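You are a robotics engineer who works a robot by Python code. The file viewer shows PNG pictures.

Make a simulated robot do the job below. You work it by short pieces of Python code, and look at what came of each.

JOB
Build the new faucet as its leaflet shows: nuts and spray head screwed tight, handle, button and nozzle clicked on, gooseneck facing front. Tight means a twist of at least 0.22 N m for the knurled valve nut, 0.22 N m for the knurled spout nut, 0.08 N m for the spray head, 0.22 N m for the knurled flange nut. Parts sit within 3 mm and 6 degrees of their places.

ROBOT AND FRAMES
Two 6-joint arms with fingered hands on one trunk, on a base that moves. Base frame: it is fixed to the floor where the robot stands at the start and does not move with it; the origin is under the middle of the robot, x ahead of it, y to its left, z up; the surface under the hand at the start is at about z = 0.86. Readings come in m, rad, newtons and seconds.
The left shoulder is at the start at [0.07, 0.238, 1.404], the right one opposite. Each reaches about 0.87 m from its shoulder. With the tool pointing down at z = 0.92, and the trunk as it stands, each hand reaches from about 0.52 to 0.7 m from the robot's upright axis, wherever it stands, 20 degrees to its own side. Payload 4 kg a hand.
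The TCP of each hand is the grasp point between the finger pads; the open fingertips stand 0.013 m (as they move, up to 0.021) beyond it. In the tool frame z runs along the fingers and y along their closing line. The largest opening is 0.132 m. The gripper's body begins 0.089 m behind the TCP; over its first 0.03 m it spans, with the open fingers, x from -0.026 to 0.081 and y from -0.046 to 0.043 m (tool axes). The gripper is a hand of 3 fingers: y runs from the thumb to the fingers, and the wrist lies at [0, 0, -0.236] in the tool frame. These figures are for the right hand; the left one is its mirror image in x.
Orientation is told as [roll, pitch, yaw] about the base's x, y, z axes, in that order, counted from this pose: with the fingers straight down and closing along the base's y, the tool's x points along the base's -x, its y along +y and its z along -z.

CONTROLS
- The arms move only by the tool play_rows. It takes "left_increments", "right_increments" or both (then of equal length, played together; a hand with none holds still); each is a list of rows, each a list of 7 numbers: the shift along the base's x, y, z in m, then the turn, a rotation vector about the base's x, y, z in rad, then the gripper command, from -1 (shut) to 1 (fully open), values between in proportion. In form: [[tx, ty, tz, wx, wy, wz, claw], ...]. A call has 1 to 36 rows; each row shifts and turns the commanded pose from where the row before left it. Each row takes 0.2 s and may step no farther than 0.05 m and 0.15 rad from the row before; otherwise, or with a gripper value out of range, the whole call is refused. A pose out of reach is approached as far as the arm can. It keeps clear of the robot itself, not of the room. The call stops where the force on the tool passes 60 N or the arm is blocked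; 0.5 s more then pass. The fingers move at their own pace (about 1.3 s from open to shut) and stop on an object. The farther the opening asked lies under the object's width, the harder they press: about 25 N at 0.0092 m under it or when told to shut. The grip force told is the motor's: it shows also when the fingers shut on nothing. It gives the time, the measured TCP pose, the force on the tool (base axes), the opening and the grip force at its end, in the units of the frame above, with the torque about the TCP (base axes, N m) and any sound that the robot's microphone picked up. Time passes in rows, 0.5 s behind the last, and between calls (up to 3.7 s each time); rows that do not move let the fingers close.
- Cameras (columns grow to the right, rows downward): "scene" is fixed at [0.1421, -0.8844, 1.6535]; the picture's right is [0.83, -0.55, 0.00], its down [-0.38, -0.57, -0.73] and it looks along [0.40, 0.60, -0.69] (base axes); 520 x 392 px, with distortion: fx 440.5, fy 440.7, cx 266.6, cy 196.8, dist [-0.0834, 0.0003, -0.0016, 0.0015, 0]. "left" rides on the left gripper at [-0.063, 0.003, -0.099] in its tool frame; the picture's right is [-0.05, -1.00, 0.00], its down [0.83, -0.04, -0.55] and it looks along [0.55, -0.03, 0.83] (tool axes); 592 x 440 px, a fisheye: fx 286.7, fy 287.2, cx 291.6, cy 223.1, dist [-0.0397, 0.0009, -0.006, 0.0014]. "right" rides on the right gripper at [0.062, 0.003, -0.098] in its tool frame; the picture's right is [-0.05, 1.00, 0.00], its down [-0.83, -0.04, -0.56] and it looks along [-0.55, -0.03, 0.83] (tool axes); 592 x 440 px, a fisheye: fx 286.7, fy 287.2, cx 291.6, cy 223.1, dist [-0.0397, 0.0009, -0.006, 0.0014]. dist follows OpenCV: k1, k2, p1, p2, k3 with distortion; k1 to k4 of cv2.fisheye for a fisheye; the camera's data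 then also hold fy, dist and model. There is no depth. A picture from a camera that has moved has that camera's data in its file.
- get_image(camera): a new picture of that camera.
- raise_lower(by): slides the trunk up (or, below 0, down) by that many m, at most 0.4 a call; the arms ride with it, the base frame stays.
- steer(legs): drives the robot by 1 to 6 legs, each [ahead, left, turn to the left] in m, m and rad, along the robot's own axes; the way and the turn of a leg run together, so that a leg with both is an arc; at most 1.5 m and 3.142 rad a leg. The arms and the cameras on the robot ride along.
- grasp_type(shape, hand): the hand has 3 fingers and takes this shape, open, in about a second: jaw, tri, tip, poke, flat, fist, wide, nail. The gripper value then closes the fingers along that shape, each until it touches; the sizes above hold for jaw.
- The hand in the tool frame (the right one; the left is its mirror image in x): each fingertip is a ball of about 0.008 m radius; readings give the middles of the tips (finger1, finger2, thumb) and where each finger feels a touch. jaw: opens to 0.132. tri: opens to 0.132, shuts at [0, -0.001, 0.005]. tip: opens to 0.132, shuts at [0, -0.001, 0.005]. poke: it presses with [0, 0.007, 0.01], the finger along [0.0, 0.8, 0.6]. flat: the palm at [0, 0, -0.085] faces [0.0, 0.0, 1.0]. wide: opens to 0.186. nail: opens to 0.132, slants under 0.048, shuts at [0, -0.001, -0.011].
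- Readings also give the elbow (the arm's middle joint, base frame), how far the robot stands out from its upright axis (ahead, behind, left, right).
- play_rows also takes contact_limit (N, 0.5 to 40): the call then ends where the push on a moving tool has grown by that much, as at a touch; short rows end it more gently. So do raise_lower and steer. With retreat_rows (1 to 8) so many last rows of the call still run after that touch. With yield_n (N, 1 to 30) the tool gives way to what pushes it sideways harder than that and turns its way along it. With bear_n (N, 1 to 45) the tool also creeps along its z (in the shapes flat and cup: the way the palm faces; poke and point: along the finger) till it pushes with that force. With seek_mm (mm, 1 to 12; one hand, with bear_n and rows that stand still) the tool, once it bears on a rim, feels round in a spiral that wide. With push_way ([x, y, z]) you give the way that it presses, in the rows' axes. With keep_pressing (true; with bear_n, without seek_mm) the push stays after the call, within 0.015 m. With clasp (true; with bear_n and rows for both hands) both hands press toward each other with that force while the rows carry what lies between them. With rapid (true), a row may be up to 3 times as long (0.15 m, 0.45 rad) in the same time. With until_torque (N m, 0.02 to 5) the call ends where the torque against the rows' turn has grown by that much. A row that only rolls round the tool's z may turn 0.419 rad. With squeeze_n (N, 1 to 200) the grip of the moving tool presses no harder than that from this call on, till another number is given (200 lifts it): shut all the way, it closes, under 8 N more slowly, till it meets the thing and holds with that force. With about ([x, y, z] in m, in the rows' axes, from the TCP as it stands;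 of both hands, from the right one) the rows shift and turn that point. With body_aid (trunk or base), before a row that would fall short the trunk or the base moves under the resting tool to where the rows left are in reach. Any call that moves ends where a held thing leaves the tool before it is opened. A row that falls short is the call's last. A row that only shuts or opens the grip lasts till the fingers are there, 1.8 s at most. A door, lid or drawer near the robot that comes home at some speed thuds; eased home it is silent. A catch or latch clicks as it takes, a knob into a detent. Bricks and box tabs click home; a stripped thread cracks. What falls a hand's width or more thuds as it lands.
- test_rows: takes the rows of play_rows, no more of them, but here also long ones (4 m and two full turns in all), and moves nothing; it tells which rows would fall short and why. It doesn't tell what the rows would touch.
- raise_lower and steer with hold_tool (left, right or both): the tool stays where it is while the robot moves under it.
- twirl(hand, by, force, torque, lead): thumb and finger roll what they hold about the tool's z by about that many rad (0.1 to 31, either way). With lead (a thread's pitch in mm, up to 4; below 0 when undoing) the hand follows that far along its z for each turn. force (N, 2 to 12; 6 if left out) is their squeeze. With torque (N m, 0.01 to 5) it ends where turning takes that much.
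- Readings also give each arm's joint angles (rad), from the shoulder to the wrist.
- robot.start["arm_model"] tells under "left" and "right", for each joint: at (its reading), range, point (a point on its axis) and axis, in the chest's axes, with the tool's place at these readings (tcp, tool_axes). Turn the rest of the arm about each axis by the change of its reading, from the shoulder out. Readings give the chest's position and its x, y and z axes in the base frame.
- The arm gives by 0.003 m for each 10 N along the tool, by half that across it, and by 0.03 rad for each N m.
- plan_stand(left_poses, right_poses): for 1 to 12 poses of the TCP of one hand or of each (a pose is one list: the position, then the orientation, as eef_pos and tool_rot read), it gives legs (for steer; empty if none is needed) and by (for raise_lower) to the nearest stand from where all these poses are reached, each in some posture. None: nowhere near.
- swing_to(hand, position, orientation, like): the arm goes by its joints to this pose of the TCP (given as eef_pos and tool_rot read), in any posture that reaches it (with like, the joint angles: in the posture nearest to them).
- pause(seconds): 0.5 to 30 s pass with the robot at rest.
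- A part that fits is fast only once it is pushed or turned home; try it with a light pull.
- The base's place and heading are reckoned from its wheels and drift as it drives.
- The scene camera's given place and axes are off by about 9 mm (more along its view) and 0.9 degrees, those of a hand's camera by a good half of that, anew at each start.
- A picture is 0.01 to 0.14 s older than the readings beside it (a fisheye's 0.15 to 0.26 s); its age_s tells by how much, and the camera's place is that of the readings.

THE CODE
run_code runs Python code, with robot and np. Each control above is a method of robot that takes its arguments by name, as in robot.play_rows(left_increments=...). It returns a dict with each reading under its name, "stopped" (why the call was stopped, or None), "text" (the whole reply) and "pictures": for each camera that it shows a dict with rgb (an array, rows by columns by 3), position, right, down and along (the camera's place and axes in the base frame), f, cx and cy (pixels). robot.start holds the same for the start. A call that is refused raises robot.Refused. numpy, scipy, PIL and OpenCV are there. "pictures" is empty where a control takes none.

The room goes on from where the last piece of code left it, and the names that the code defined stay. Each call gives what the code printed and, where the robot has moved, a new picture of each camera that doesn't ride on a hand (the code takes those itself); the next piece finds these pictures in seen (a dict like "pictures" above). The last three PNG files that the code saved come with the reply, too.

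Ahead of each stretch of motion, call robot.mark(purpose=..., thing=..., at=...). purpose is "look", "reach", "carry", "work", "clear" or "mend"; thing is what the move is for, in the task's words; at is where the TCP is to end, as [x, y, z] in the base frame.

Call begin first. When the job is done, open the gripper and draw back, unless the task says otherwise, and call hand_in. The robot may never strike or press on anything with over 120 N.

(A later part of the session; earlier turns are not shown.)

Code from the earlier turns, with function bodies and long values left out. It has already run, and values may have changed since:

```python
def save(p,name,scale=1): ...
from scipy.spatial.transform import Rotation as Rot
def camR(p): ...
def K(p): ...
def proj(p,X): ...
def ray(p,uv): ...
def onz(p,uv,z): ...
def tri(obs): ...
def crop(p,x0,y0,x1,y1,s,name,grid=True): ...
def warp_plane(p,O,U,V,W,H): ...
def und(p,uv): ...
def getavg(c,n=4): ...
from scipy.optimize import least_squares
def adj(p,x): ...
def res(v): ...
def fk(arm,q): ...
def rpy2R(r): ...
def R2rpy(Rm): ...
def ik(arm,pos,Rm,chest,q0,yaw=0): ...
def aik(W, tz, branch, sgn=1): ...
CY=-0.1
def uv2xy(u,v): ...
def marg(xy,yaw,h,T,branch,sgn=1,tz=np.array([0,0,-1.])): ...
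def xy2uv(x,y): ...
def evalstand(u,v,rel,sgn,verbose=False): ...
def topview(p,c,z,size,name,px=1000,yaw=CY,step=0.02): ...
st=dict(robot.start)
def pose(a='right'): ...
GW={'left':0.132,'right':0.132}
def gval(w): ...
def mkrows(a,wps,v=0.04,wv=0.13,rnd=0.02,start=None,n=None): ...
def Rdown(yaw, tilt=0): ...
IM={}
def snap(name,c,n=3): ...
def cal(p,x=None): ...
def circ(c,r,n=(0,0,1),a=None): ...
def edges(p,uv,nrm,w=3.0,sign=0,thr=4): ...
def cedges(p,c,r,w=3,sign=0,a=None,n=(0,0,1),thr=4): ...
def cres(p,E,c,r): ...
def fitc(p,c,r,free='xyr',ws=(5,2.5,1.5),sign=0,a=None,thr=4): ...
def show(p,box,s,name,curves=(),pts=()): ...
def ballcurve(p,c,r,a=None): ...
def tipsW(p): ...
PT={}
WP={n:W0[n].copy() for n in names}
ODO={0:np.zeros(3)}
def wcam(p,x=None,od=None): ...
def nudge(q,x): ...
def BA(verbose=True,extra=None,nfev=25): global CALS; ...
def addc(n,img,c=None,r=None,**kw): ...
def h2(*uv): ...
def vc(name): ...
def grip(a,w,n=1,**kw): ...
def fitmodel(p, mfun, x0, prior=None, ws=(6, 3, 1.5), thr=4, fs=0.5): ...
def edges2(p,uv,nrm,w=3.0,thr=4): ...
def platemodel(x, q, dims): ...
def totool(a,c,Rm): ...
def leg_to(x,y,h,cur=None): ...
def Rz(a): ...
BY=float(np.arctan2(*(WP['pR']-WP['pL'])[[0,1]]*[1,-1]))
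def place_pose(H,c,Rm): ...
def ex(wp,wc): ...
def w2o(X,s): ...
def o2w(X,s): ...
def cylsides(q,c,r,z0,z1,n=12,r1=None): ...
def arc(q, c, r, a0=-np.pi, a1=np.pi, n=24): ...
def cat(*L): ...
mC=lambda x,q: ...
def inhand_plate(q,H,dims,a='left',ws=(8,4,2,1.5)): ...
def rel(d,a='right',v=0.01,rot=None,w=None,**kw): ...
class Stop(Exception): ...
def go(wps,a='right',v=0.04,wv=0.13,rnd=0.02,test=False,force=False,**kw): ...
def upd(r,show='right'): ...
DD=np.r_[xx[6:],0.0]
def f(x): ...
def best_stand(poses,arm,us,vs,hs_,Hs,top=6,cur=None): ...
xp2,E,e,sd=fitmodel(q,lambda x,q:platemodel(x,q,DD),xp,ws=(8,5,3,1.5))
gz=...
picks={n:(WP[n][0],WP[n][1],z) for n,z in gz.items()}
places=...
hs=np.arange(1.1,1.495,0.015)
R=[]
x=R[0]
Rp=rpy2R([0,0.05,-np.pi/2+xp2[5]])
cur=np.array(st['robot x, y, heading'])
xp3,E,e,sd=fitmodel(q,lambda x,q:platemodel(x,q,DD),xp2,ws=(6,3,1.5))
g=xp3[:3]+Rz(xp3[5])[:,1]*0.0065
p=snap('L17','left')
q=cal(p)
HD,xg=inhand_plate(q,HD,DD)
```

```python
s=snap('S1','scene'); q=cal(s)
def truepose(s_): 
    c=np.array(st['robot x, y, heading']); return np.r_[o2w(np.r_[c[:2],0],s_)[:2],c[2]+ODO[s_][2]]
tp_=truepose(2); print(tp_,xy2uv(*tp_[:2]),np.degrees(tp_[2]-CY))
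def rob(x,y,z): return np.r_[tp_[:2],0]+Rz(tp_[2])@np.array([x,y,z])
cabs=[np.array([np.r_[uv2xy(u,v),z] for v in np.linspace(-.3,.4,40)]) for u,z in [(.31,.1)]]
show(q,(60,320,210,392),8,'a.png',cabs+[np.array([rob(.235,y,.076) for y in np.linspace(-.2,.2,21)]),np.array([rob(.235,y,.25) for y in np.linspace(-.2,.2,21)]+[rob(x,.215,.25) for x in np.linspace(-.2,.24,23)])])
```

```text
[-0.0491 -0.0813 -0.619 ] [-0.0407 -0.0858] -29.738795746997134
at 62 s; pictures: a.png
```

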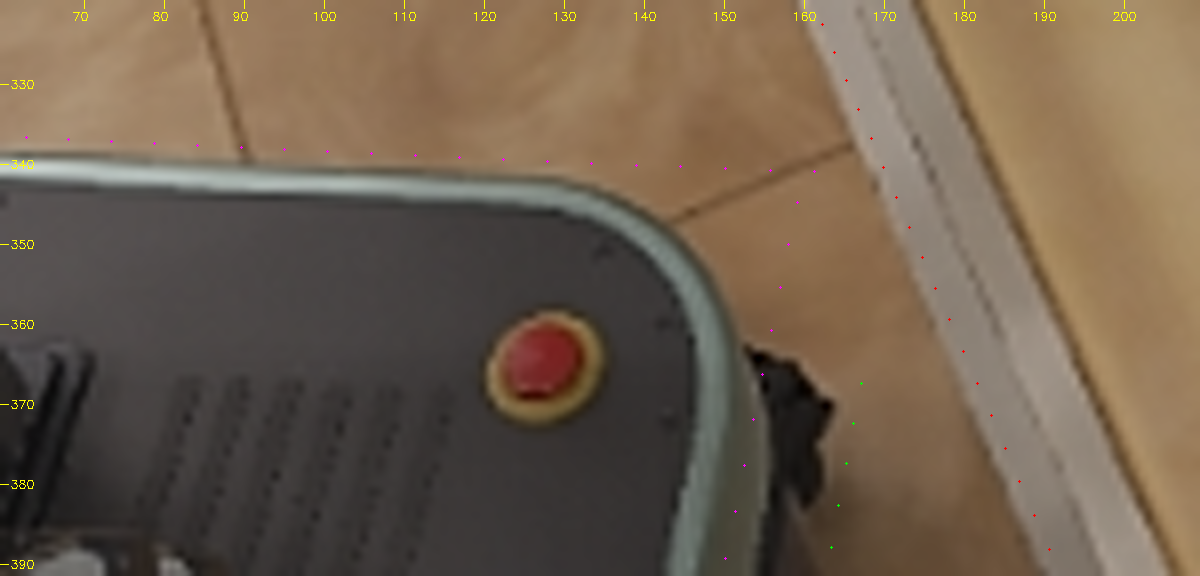

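```python
B=np.r_[uv2xy(-.016,-.118),np.radians(-46)+CY]
r=upd(robot.raise_lower(by=0.26),'left')
tp,tR=place_pose(HD,np.r_[WP['pC'][:2],1.08],Rz(BY))
cur=np.array(st['robot x, y, heading']); D=Rz(cur[2]-B[2])
pre=D@(tp-np.r_[B[:2],0])+np.r_[cur[:2],0]; print(pre,R2rpy(D@tR))
r=go([([0.735,0.10,1.12],),([0.66,-0.13,1.09],rpy2R([0,0.04,-1.5])),(pre,D@tR)],'left',v=0.035,rnd=0.05)
l=leg_to(*B,cur=tp_); print(l)
r=upd(robot.steer(legs=[l]),'left'); print(st['robot x, y, heading'],B)
def guess_odo(true):
    c=np.array(st['robot x, y, heading']); a=true[2]-c[2]; c0=np.array([0.5,-0.3,0])
    return np.r_[(np.r_[true[:2],0]-c0-Rz(a)@(np.r_[c[:2],0]-c0))[:2],a]
ODO[3]=guess_odo(B); print(ODO[3])
p=snap('L18','left');p['stand']=3;q=cal(p); save(p,'a.png',2)
HD,xg=inhand_plate(q,HD,DD); print(HD)
```

```text
l t65.5  pos [0.7228 0.3246 1.168 ] rpy [ 0.006  0.041 -1.678] F [0.4, 0.4, -2.7] M [0.0, -0.02, 0.02] w 0.0516 g 25.1 chest 1.466
   left_touch : [[-0.0108, 0.028, 0.0047], [0.012, 0.0283, 0.0048], [0.0003, -0.0295, 0.0032]]
[ 0.5104 -0.3002  1.0807] [ 0.0132  0.0342 -1.4499]
l t70.8  pos [ 0.5076 -0.3016  1.0807] rpy [ 0.014  0.038 -1.452] F [-0.3, 0.0, -3.0] M [0.01, -0.05, 0.01] w 0.0518 g 25.3 chest 1.465
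   left_touch : [[-0.0113, 0.0284, 0.005], [0.0119, 0.0282, 0.0053], [-0.0002, -0.0309, 0.0035]]
[0.039439655083340505, -0.010278575210089957, -0.28381155455420504]
l t72.8  pos [ 0.4438 -0.4881  1.081 ] rpy [ 0.014  0.039 -1.742] F [-0.7, 0.9, -2.4] M [-0.02, -0.01, -0.01] w 0.0518 g 24.8 chest 1.465
   left_touch : [[-0.011, 0.0281, 0.0045], [0.0118, 0.0275, 0.0058], [0.0003, -0.0303, 0.0047]]
[-0.028, -0.1168, -0.928] [-0.0277 -0.1158 -0.9029]
[0.0047 0.0143 0.0251]
plate [ 0.4408 -0.4937  1.0805  0.003   0.0031 -0.1777] (123, 140, 0.36) [0.0001 0.0001 0.0002 0.0012 0.006  0.0007]
(array([-0.006 , -0.002 ,  0.0002]), array([[-0.0066,  0.9993,  0.036 ],
       [ 0.9998,  0.006 ,  0.0171],
       [ 0.0169,  0.0361, -0.9992]]))
at 73 s; pictures: scene, a.png
```

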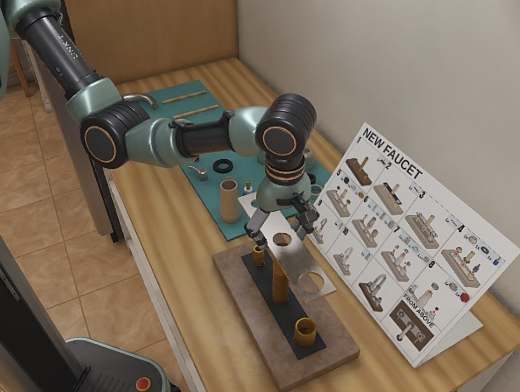

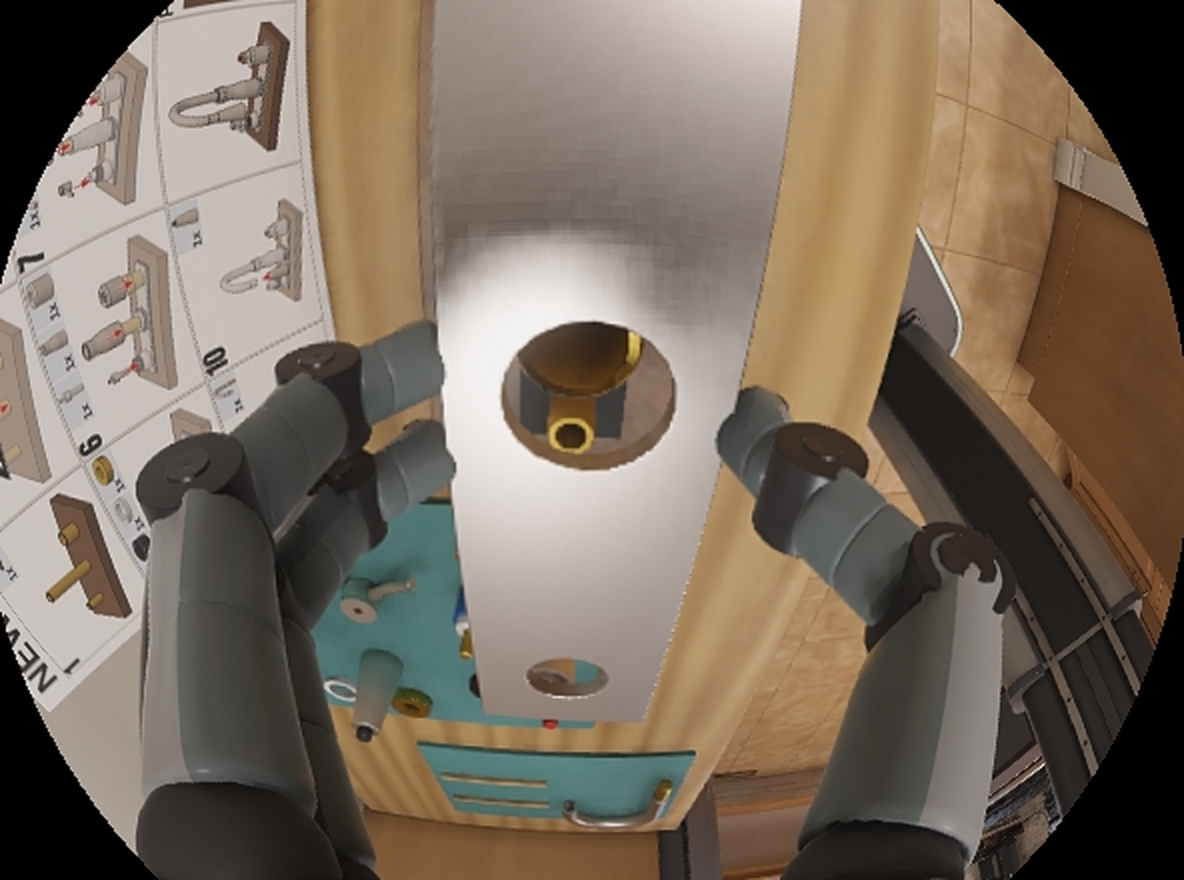

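```python
for n,uv in dict(pL=(571.5,434),handle=(357,609),spray=(366,735),vnut=(411,706),mat2A=(696,754),mat2B=(418,745),button=(549,725),matB=(593,728),wA=(341,689)).items(): PT[n]['L18']=h2(*uv)
BA(extra=ex)
q=cal(IM['L18'])
PL,PC,PR=[w2o(WP[n],3) for n in ('pL','pC','pR')]; print(PL,PC,PR,BY-ODO[3][2])
HD,xg=inhand_plate(q,HD,DD,ws=(2,1.5))
show(q,(245,150,345,240),10,'a.png',[circ(PL,.011),circ(PC,.0154),circ(PC,.012),circ(xg[:3],DD[4])])
```

```text
cost 67.22598949242675 453
S [ -2.2911  -3.3308   7.5488   5.4833  -6.8662 -10.6712] 
L [-0.2774  0.5691  5.0451 -2.7203  5.7899 -1.0971] [0.5585 0.8016 1.1082 1.6049 2.2521 2.6706] 
R [ -4.8162  -1.1938 -14.7908   0.5894  -0.1652  -2.6141] [1.1349 1.1798 1.5352 3.2294 2.7013 2.9411]
{"('p', 'L18')": 1.0, "('p', 'L9')": 1.0}
dR [0.6979 0.2361 0.8833 0.0204] ['L1', 'L0']
{1: array([0.0097, 0.0214, 0.0387]), 2: array([0.006 , 0.0141, 0.0235]), 3: array([0.0057, 0.0186, 0.033 ]), 0: array([0., 0., 0.])}
[ 0.4616 -0.392   0.9434] [ 0.4434 -0.4923  1.0498] [ 0.4251 -0.5924  0.9377] -0.17757169383078558
plate [ 0.4408 -0.4936  1.0804  0.0029  0.0031 -0.1778] (122, 141, 0.35) [0.0001 0.0001 0.0002 0.0012 0.006  0.0007]
at 73 s; pictures: a.png
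```

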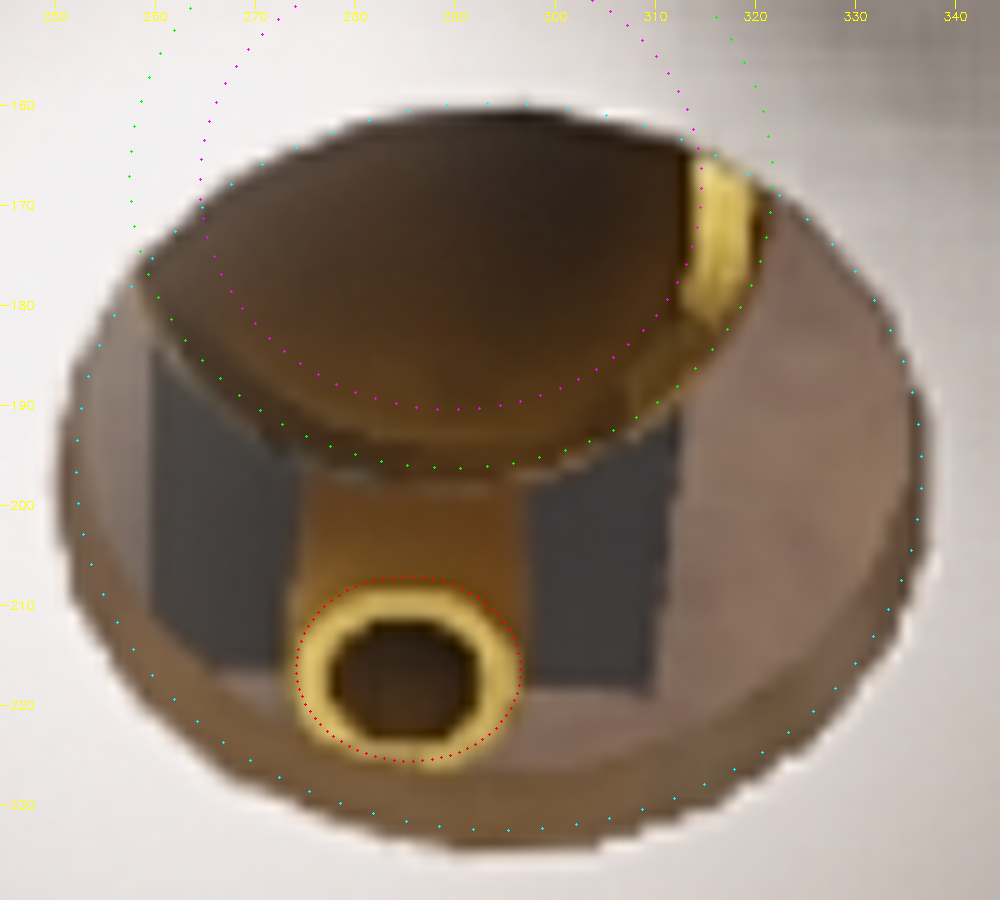

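```python
r=rel([0.0028,0.0016,-0.0215],'left',v=0.008,contact_limit=3)
p=snap('L19','left');p['stand']=3;q=cal(p)
HD,xg=inhand_plate(q,HD,DD,ws=(2,1.5))
v_,E,e=fitc(q,PC,.0154,free='xy',a=np.linspace(0,np.pi,36),ws=(3,2)); print(v_,e)
show(q,(245,150,345,240),8,'a.png',[circ(v_[:3],.0154),circ(v_[:3],.0125),circ(xg[:3],DD[4])])
```

```text
l t74.2  pos [ 0.4465 -0.4852  1.0595] rpy [ 0.011  0.038 -1.744] F [-0.2, -0.1, -3.3] M [0.0, 0.0, 0.01] w 0.0522 g 25.2 chest 1.465
   left_touch : [[-0.0112, 0.0279, 0.0045], [0.0117, 0.0288, 0.0049], [0.0002, -0.03, 0.0041]]
plate [ 0.443  -0.4905  1.0583 -0.0105 -0.0528 -0.1796] (94, 113, 0.34) [0.0001 0.0002 0.0002 0.0017 0.0107 0.0008]
[ 0.4443 -0.4932  1.0498  0.0154] (23, 0.34)
at 74 s; pictures: scene, a.png
```

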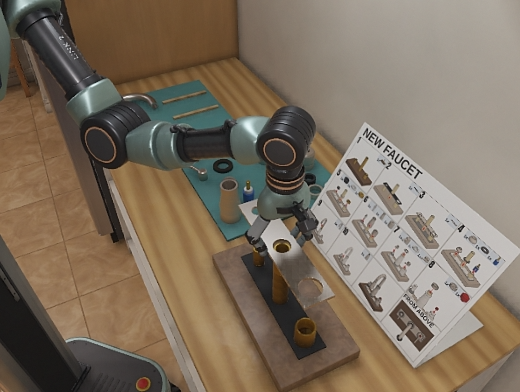

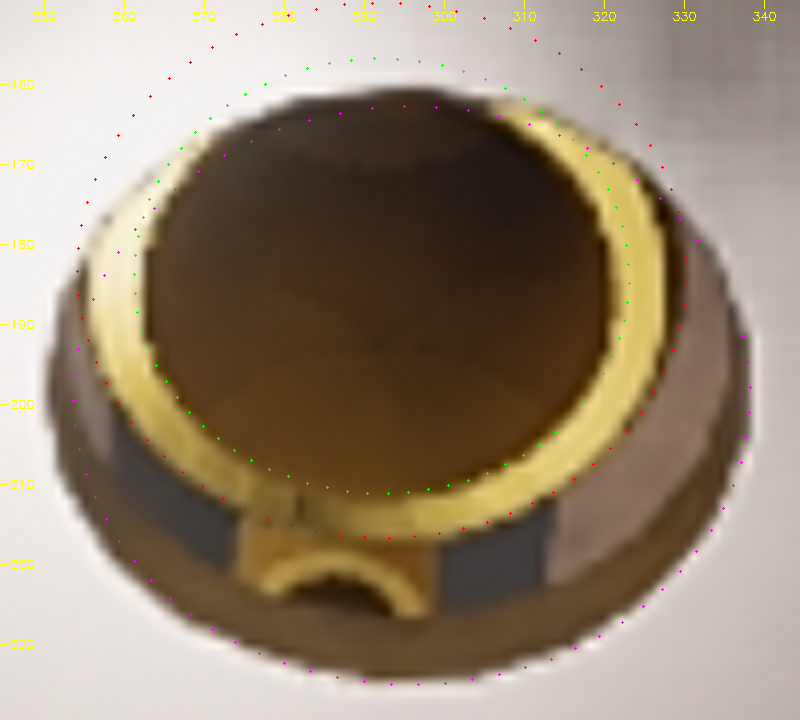

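```python
def fitpts(q,uv,z):
    X=onz(q,np.array(uv,float),z)[:,:2]; s=np.linalg.lstsq(np.c_[2*X,np.ones(len(X))],(X**2).sum(1),rcond=None)[0]
    return np.r_[s[:2],z,np.sqrt(s[2]+s[0]**2+s[1]**2)]
hole=fitpts(q,[(250.3,198),(338.3,198),(295,160.6),(295,235),(262,224),(324,171),(264,170)],1.0592); print(hole)
print(fitc(q,PC,.0119,a=np.linspace(-0.6,3.7,40),ws=(3,2))[::2], fitpts(q,[(262.4,188),(320.6,186),(292,211),(272,205),(311,205),(314,168)],PC[2]))
```

```text
[ 0.4437 -0.4916  1.0592  0.0166]
(array([ 0.4446, -0.4923,  1.0498,  0.012 ]), (39, 0.21)) [ 0.4446 -0.4927  1.0498  0.012 ]
at 74 s; pictures: none, as the robot has not moved
```

```python
p0,R0_=pose('left')
r=go([(p0+[0.0009,-0.0007,-0.003],),(p0+[0.0009,-0.0007,-0.03],)],'left',v=0.005,rnd=0,contact_limit=3)
if not r['stopped']: r=rel([0,0,-0.064],'left',v=0.005,contact_limit=3)
p=snap('L20','left');p['stand']=3;q=cal(p); save(p,'a.png',1.5)
s=snap('S2','scene'); crop(s,225,225,345,350,8,'b.png')
```

```text
l t75.5 STOP stopped in row 4 (left hand): the force on the tool changed by as much as was asked; the commanded pose now lies on the row's line, as far along as th pos [ 0.4465 -0.4875  1.0549] rpy [ 0.014  0.037 -1.744] F [-1.1, -0.3, -3.0] M [0.0, 0.04, 0.01] w 0.052 g 25.3 chest 1.465
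   left_touch : [[-0.0115, 0.0284, 0.0049], [0.0115, 0.0281, 0.0057], [-0.0008, -0.0306, 0.0044]]
at 75 s; pictures: scene, a.png, b.png
```

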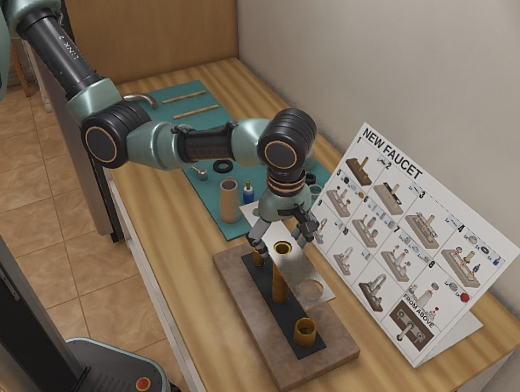

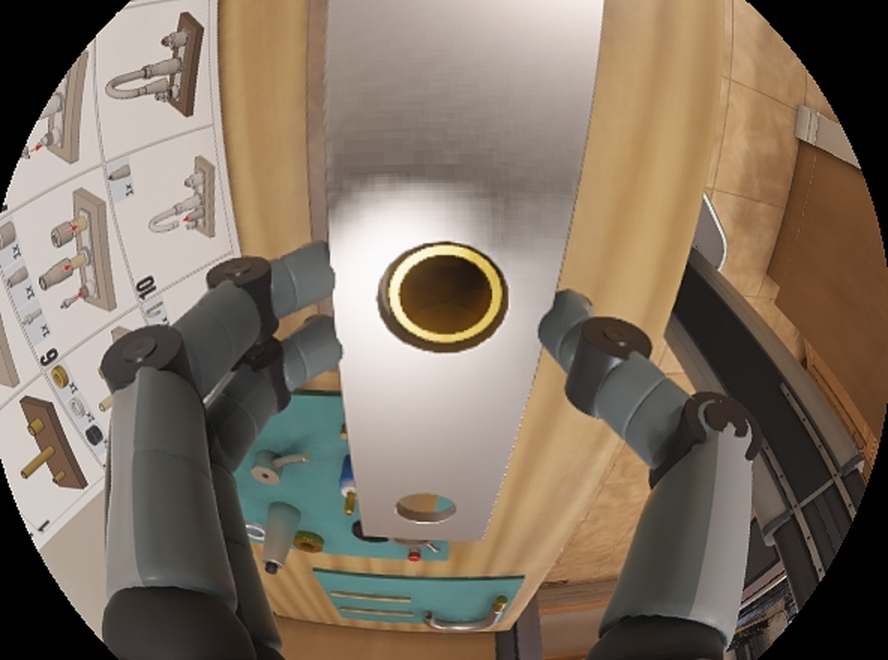

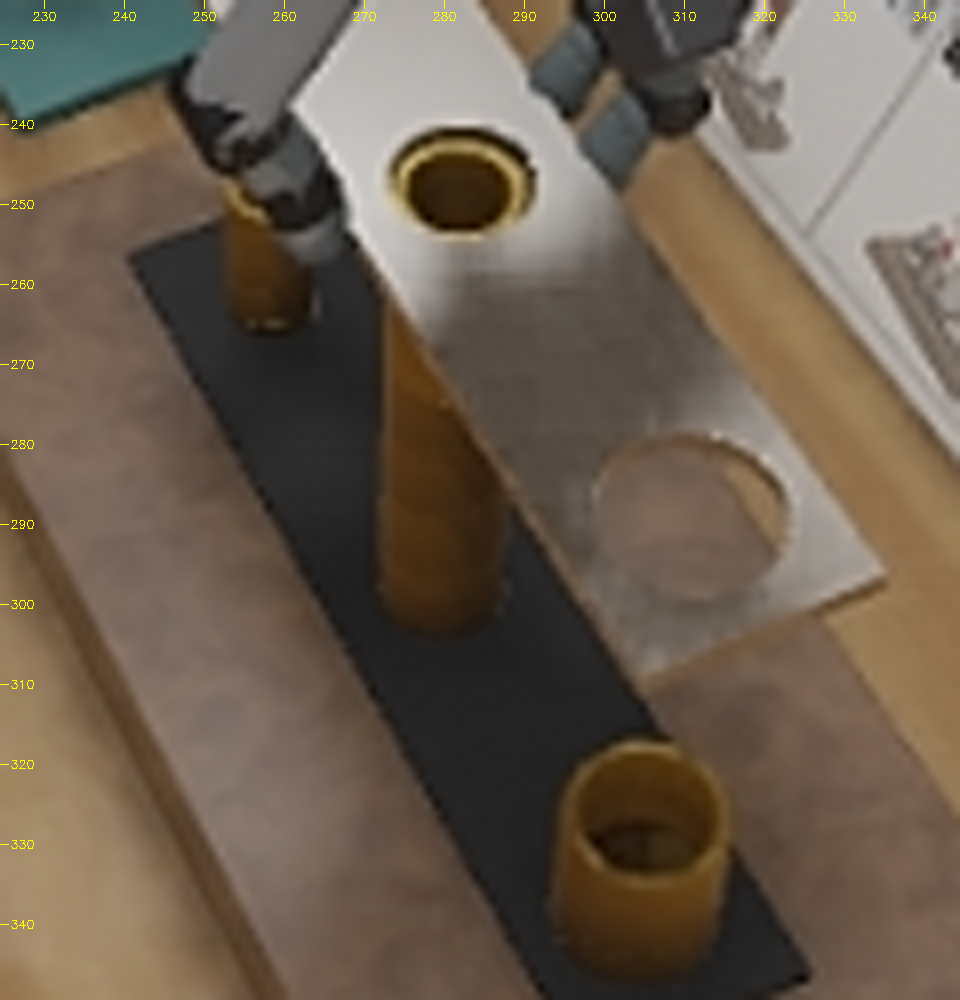

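```python
q=cal(IM['L20'])
pc,E,e=fitc(q,PC,.012,ws=(5,3,2),free='xy',sign=1); print(pc,e)
show(q,(245,150,345,240),8,'a.png',[circ(pc[:3],.012),circ(pc[:3],.0154)])
hole,E,e=fitc(q,[.4437,-.4935,1.0546],.0167,ws=(3,2),sign=1); print(hole,e)
```

```text
[ 0.443  -0.4916  1.0498  0.012 ] (36, 0.4)
[ 0.4434 -0.4927  1.0546  0.0167] (72, 0.31)
at 75 s; pictures: a.png
```

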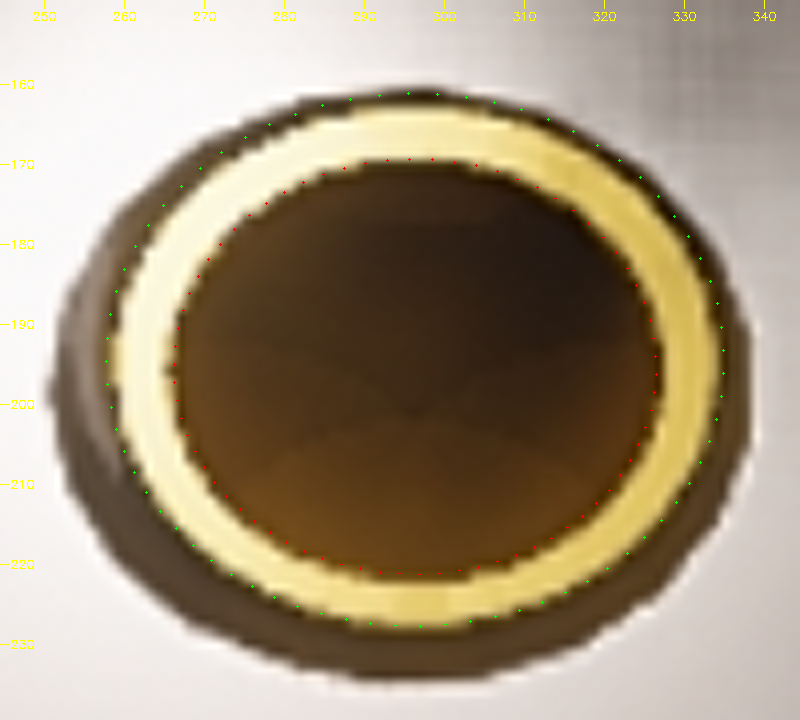

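```python
p0,R0_=pose('left')
r=go([(p0+[-0.0006,0.0003,-0.001],),(p0+[-0.0006,0.0003,-0.02],)],'left',v=0.004,rnd=0,contact_limit=5)
if not r['stopped']: r=rel([0,0,-0.069],'left',v=0.005,contact_limit=5)
p=snap('L21','left');p['stand']=3;q=cal(p); save(p,'a.png',1.5)
s=snap('S3','scene'); crop(s,225,225,345,360,7,'b.png')
```

```text
l t77.2  pos [ 0.4473 -0.4853  1.0363] rpy [ 0.013  0.039 -1.741] F [0.5, 0.0, -3.7] M [-0.02, -0.02, -0.03] w 0.052 g 24.9 chest 1.465
   left_touch : [[-0.0112, 0.0283, 0.0051], [0.0118, 0.0281, 0.005], [0.0001, -0.0295, 0.0039]]
l t80.5  pos [ 0.4466 -0.4871  0.9673] rpy [ 0.012  0.038 -1.743] F [-0.3, 1.1, -3.4] M [0.01, 0.04, 0.02] w 0.052 g 24.4 chest 1.465
   left_touch : [[-0.0115, 0.028, 0.0052], [0.0122, 0.0281, 0.0049], [0.0011, -0.0305, 0.0046]]
at 81 s; pictures: scene, a.png, b.png
```

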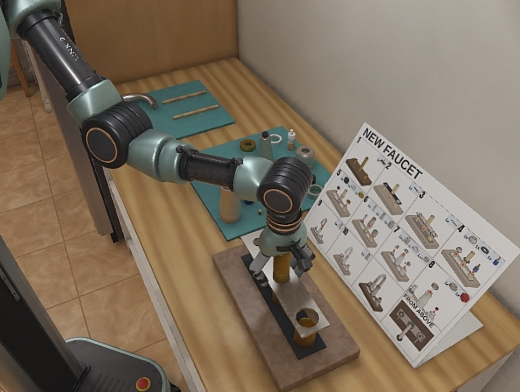

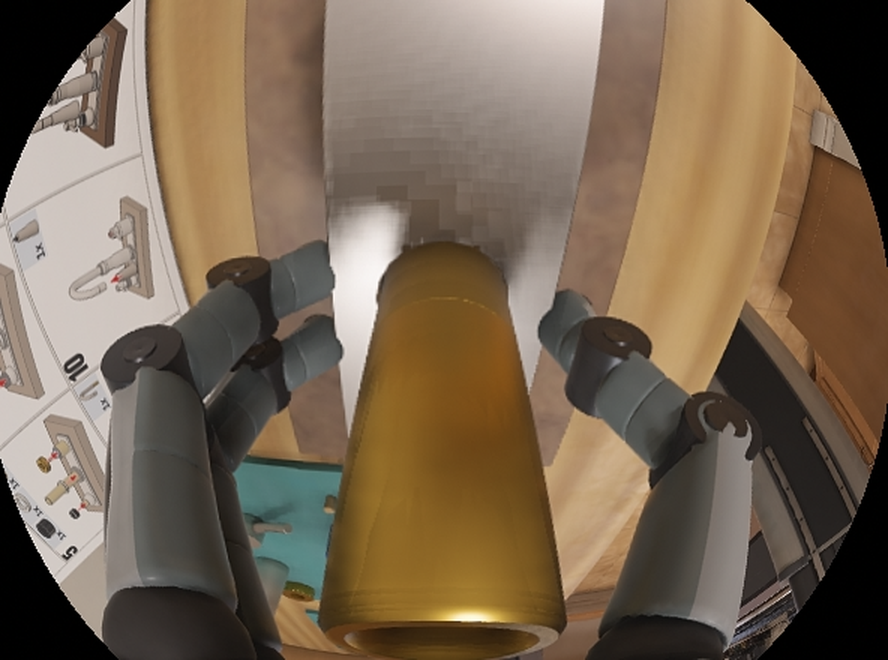

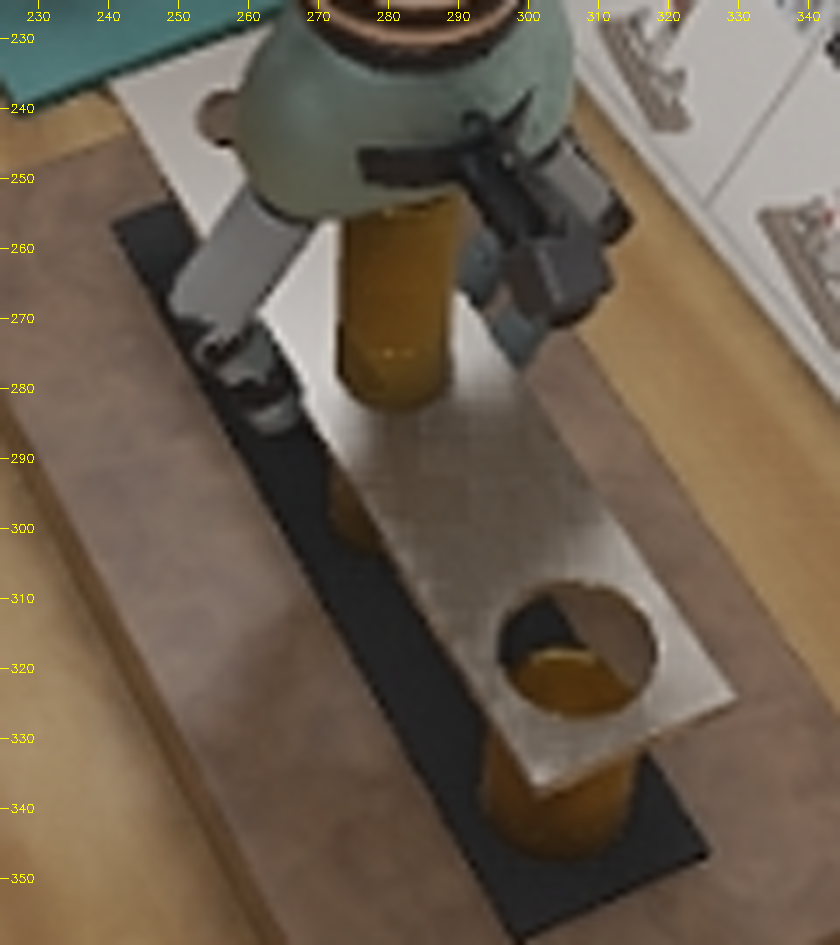

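```python
q=cal(IM['L21'])
def lines(x,q,z,c,ts):
    Rm=Rz(x[0]); X=[];Tg=[]
    for off in x[1:3]:
        X.append(np.c_[off+0*ts,ts,0*ts]@Rm.T+np.r_[c[:2],z]); Tg.append(np.tile(Rm[:,1],(len(ts),1)))
    return np.concatenate(X),np.concatenate(Tg)
xb,E,e,sd=fitmodel(q,lambda x,q:lines(x,q,0.893,PC,np.r_[np.linspace(-.10,-.01,30),np.linspace(.11,.16,10)]),[-.178,-.084,.084],ws=(6,3,1.5)); print('base',xb,e,sd)
HD2,xg=inhand_plate(q,HD,DD,ws=(4,2,1.5))
xl,E,e,sd=fitmodel(q,lambda x,q:lines(x,q,0.967,PC,np.r_[np.linspace(-.075,-.025,30),np.linspace(.04,.05,5)]),[-.178,-.029,.029],ws=(6,3,1.5)); print('plate',xl,e,sd)
cs_=cal(IM['S3']); 
for uv,z in [((307,317.2),.967),((305,326.2),.9377),((301,337.3),.967),((329.7,323.7),.967),((240,236.5),.967)]: print(onz(cs_,uv,z))
print(WP['pC'])
```

```text
base [-0.1767 -0.0833  0.0822] (74, 74, 0.15) [0.0008 0.0001 0.0001]
plate [ 0.4432 -0.4931  0.965  -0.0215  0.0244 -0.178 ] (42, 48, 0.32) [0.0001 0.0001 0.0002 0.0045 0.012  0.0013]
plate [-0.1732 -0.0291  0.0282] (55, 57, 0.37) [0.0017 0.0001 0.0001]
[ 0.4421 -0.5765  0.967 ]
[ 0.44   -0.5764  0.9377]
[ 0.4088 -0.6023  0.967 ]
[ 0.4672 -0.61    0.967 ]
[ 0.4454 -0.3434  0.967 ]
[ 0.4554 -0.4754  1.0498]
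at 81 s; pictures: none, as the robot has not moved
```

```python
r=rel([0,0,-0.03],'left',v=0.003,rot=[0,0,-0.004],contact_limit=3.5)
p=snap('L22','left');p['stand']=3;q=cal(p)
s=snap('S4','scene'); crop(s,225,225,345,360,7,'b.png')
```

```text
l t82.2 STOP stopped in row 6 (left hand): the force on the tool changed by as much as was asked; the commanded pose now lies on the row's line, as far along as th pos [ 0.4463 -0.4873  0.9602] rpy [ 0.015  0.037 -1.742] F [-0.5, 0.9, -1.3] M [-0.05, -0.02, 0.05] w 0.052 g 25.1 chest 1.465
   left_touch : [[-0.0108, 0.0282, 0.0044], [0.0115, 0.0279, 0.0051], [0.0, -0.0299, 0.0044]]
at 82 s; pictures: scene, b.png
```

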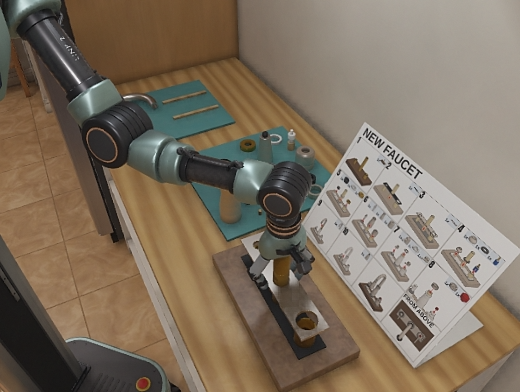

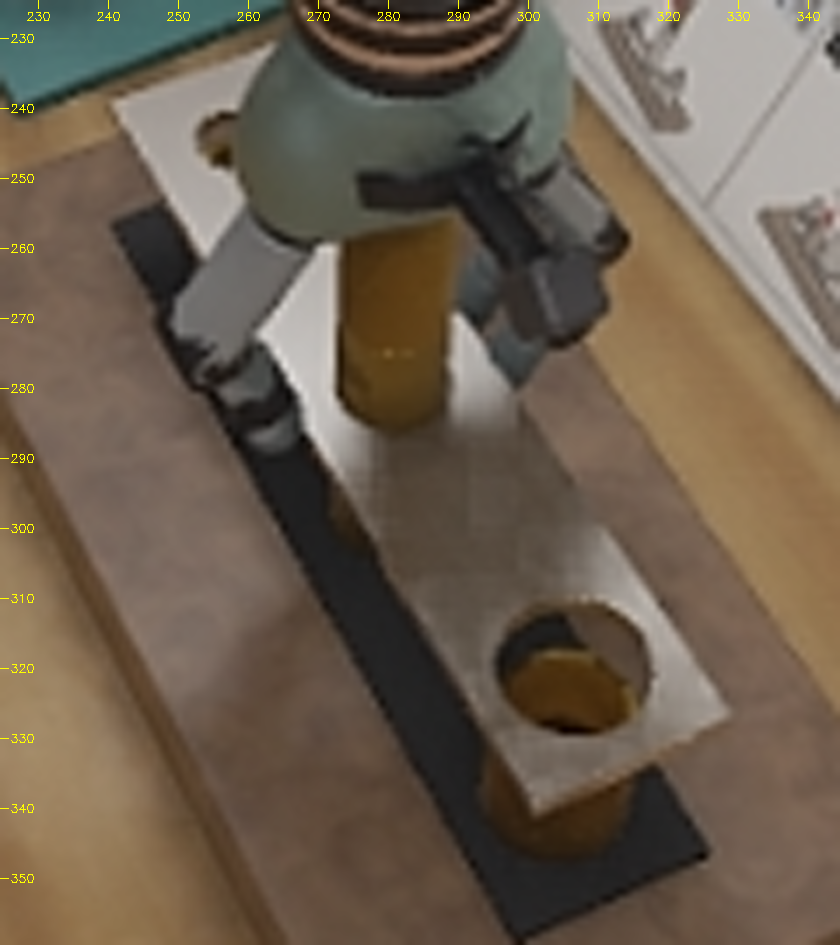

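```python
r=upd(robot.play_rows(left_increments=[[0,0,0.0005,0,0,-0.002,gval(0.050)],[0,0,0,0,0,0,gval(0.054)],[0,0,0,0,0,0,gval(0.060)],[0,0,0,0,0,0,gval(0.068)],[0,0,0,0,0,0,gval(0.068)]]),'left'); GW['left']=0.068
p=snap('L23','left');p['stand']=3;q=cal(p); save(p,'a.png',1.5)
s=snap('S5','scene'); crop(s,225,225,345,370,7,'b.png')
```

```text
l t83.8  pos [ 0.4464 -0.4858  0.9608] rpy [ 0.012  0.038 -1.74 ] F [-0.6, 0.4, 1.5] M [-0.01, -0.02, 0.0] w 0.0666 g 0.0 chest 1.465
   left_mean force : [-0.28, -0.29, 0.7]
at 84 s; pictures: scene, a.png, b.png
```

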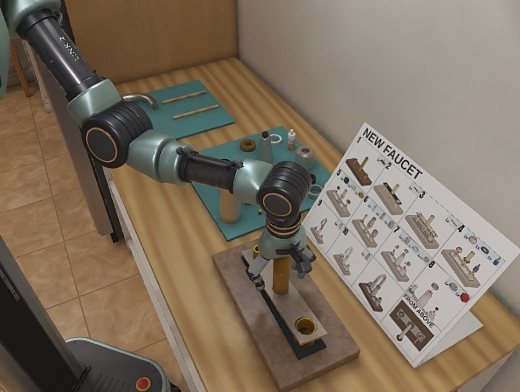

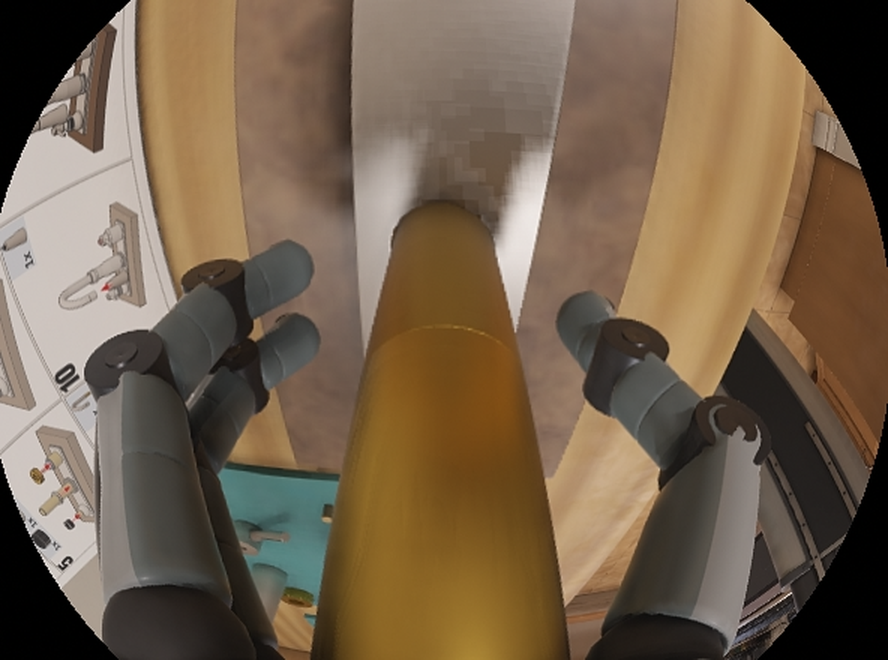

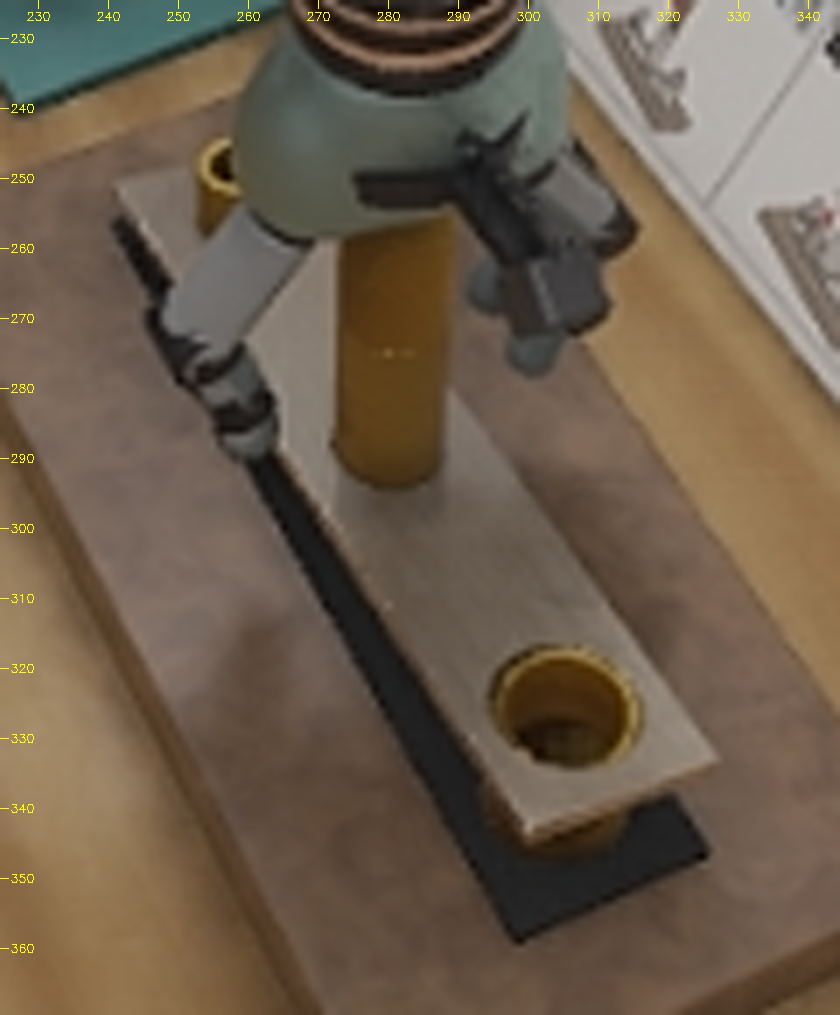

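```python
cs_=cal(IM['S5'])
def f(x):
    Rm=Rot.from_euler('xyz',[x[1],0,x[2]]).as_matrix(); c=np.r_[x[3:5],x[0]]
    X=np.array([[-DD[0],DD[1],0],[-DD[0],-DD[1],0],[DD[0],-DD[1],0],[0,-DD[2],0]])@Rm.T+c
    return np.r_[(proj(cs_,X)-[(240.7,250.3),(300,343.2),(327,333.2),(305.2,325.3)]).ravel(),(x[3:5]-WP['pC'][:2])/.002]
o_=least_squares(f,[.93,-.1,BY,*WP['pC'][:2]],x_scale=1e-3); print(o_.x,o_.fun.round(1))
xs,E,e,sd=fitmodel(cs_,lambda x,q:platemodel(np.r_[x[3:5],x[0],x[1],0,x[2]],q,DD),o_.x,prior=lambda x:(x[3:5]-WP['pC'][:2])/.001,ws=(1.5,1.5)); print(xs,e,sd)
print('L end z',xs[0]+.115*np.sin(xs[1]))
```

```text
[ 0.9299 -0.0766 -0.1455  0.4559 -0.4756] [ 0.1 -0.  -0.5  1.3  0.2 -1.4 -0.1  0.1  0.2 -0.1]
[ 0.9279 -0.0884 -0.141   0.4555 -0.4749] (120, 154, 0.42) [0.0014 0.005  0.0029 0.0005 0.0008]
L end z 0.9177186304173099
at 84 s; pictures: none, as the robot has not moved
```

```python
BYo=-0.177; av=Rz(BYo)[:,1]; au=Rz(BYo)[:,0]
g=PC-av*0.066
robot.mark(purpose='mend',thing='deck plate',at=[g[0],g[1],0.915])
p0,R0_=pose('left')
Rp=rpy2R([0,0.07,-np.pi/2+BYo])
r=go([(p0+[0,0,0.008],),(p0-av*0.045+[0,0,0.008],None,0.062),([g[0],g[1],0.957],Rp,0.032)],'left',v=0.02,rnd=0.005)
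r=rel([0,0,-0.043],'left',v=0.004,contact_limit=10)
p=snap('L24','left');p['stand']=3;q=cal(p); save(p,'a.png',1.5)
s=snap('S6','scene'); crop(s,225,225,345,370,7,'b.png')
```

```text
Traceback (most recent call last):
  File "code52", line 7, in <module>
    r=go([(p0+[0,0,0.008],),(p0-av*0.045+[0,0,0.008],None,0.062),([g[0],g[1],0.957],Rp,0.032)],'left',v=0.02,rnd=0.005)
  File "code30", line 8, in go
    if 'every row is in reach' not in t and not force: raise Stop(t)
                                                       ^^^^^^^^^^^^^
Stop: left hand would fall short: row 6 (row 6: the arm is stretched; short by 0.007 m and 0.0 rad; the last pose is in reach with the trunk moved by -0.05 m; with body_aid the robot looks for a place from which the rows are in reach)
left fingertips at the last pose, as now bent (base frame): [[0.47, -0.577, 0.95], [0.474, -0.553, 0.951], [0.39, -0.55, 0.951]]
at 84 s; pictures: scene
```

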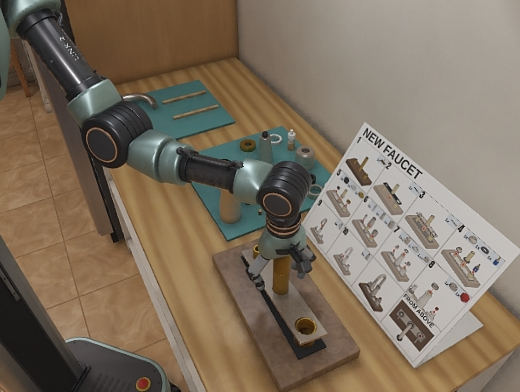

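```python
def trunk(H,hold=None,**kw):
    by=float(H-st['chest position'][2])
    if hold: kw['hold_tool']=hold
    return upd(robot.raise_lower(by=by,**kw),'left')
r=go([(p0+[0,0,0.009],),(p0-av*0.045+[0,0,0.012],None,0.062),([g[0],g[1],0.99],Rp,0.032)],'left',v=0.02,rnd=0.005)
trunk(1.355,'left')
r=go([([g[0],g[1],0.955],Rp)],'left',v=0.02)
r=rel([0,0,-0.041],'left',v=0.004,contact_limit=10)
p=snap('L24','left');p['stand']=3;q=cal(p); save(p,'a.png',1.5)
s=snap('S6','scene'); crop(s,225,225,345,370,7,'b.png')
```

```text
l t85.6  pos [ 0.4323 -0.5587  0.9882] rpy [ 0.003  0.07  -1.751] F [0.1, -0.2, -0.5] M [0.01, -0.01, 0.01] w 0.0331 g 0.0 chest 1.465
l t88.0  pos [ 0.4319 -0.5578  0.9893] rpy [ 0.003  0.07  -1.751] F [-0.5, -0.4, -0.5] M [0.02, 0.0, 0.01] w 0.0316 g 0.1 chest 1.355
l t89.1  pos [ 0.432  -0.5565  0.9545] rpy [ 0.001  0.071 -1.751] F [-0.3, 0.4, 0.1] M [0.01, 0.03, 0.0] w 0.0316 g 0.0 chest 1.355
l t90.6 STOP stopped in row 5 (left hand): the force on the tool changed by as much as was asked; the commanded pose now lies on the row's line, as far along as th pos [ 0.4327 -0.5592  0.9521] rpy [ 0.008  0.064 -1.75 ] F [1.6, 0.0, 3.4] M [-0.03, 0.0, -0.02] w 0.0319 g 0.1 chest 1.355
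   left_touch : [[-0.0159, 0.0235, 0.015], None, [-0.0053, -0.0278, 0.0141]]
at 91 s; pictures: scene, a.png, b.png
```

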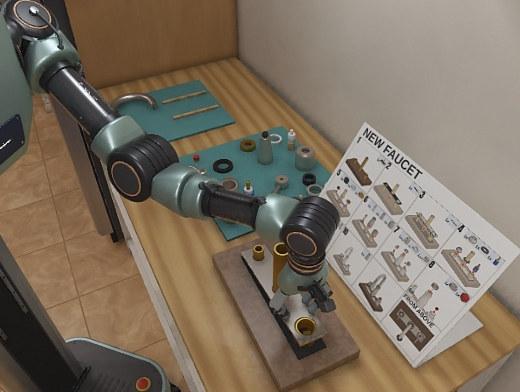

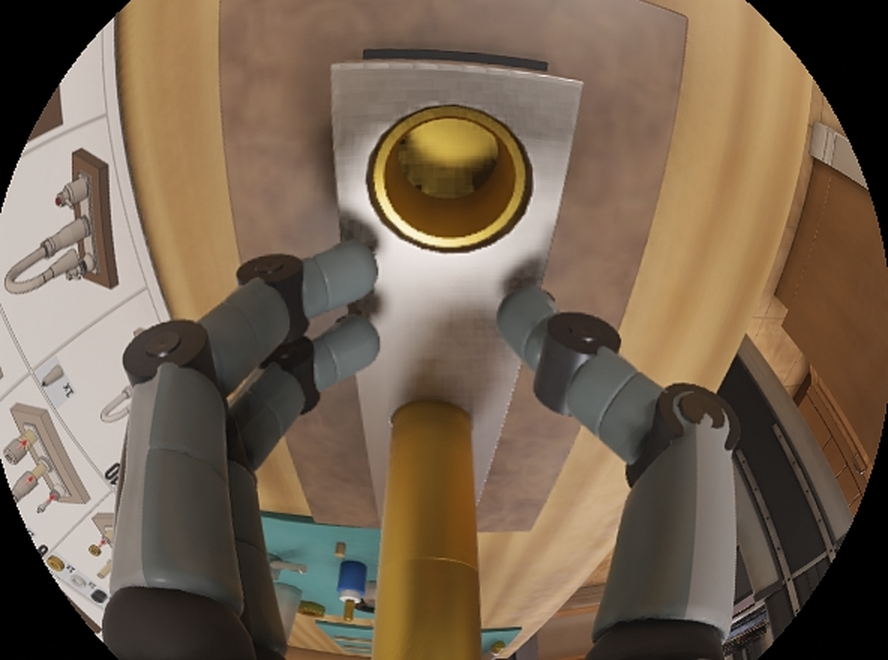

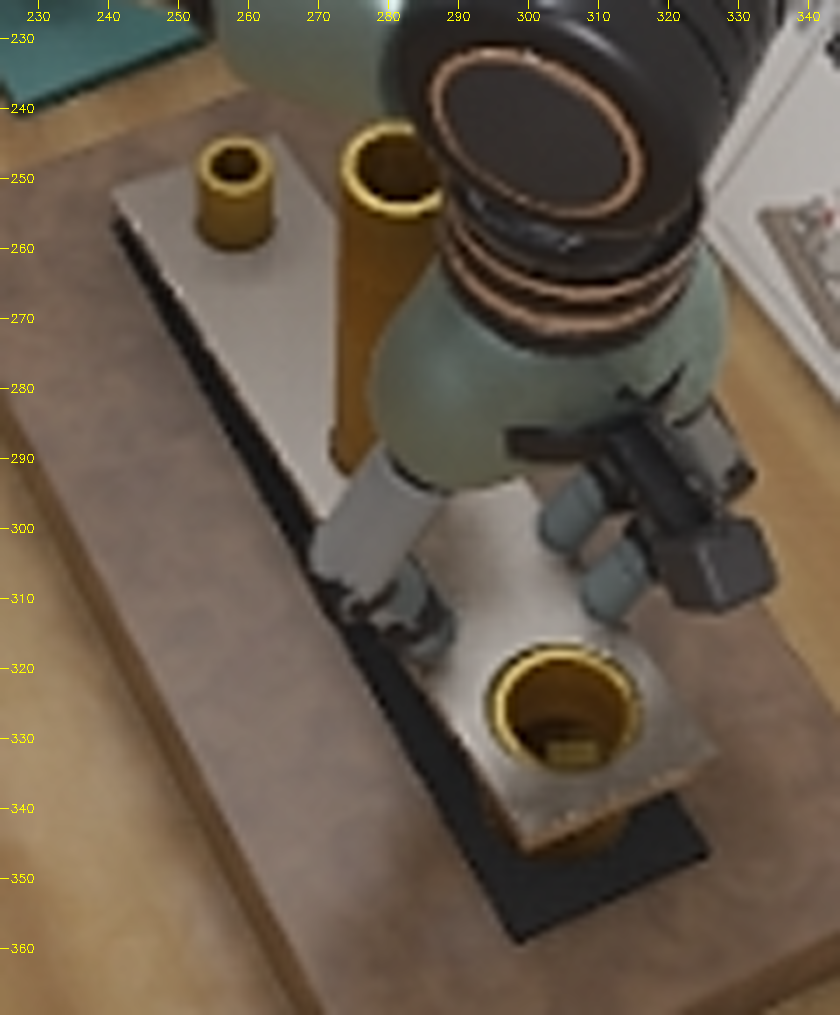

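```python
cs_=cal(IM['S6'])
xs,E,e,sd=fitmodel(cs_,lambda x,q:platemodel(np.r_[x[3:5],x[0],x[1],0,x[2]],q,DD),xs,prior=lambda x:(x[3:5]-WP['pC'][:2])/.001,ws=(1.5,1.5)); print(xs,e,sd)
g=PC+av*0.114
robot.mark(purpose='mend',thing='deck plate',at=[g[0],g[1],0.92])
trunk(1.48)
Rp=rpy2R([0,xs[1],-np.pi/2+BYo])
r=go([([PC[0],PC[1],1.085],),([g[0]+.002,g[1]+0.012,1.05],Rp,0.06),([g[0]+.001,g[1]+0.005,0.965],Rp,0.072)],'left',v=0.03,rnd=0.015)
p=snap('L25','left');p['stand']=3;q=cal(p); save(p,'a.png',1.5)
```

```text
[ 0.9277 -0.0985 -0.1426  0.4547 -0.4753] (144, 160, 0.28) [0.001  0.0034 0.0019 0.0004 0.0005]
l t92.7  pos [ 0.4324 -0.5578  1.0733] rpy [ 0.001  0.071 -1.75 ] F [0.1, 0.5, -0.6] M [0.02, -0.02, -0.02] w 0.0313 g 0.1 chest 1.480
l t95.4  pos [ 0.4638 -0.3737  0.9651] rpy [ 0.    -0.097 -1.754] F [0.3, -0.4, -0.3] M [-0.01, 0.0, -0.01] w 0.0717 g 0.1 chest 1.481
at 95 s; pictures: scene, a.png
```

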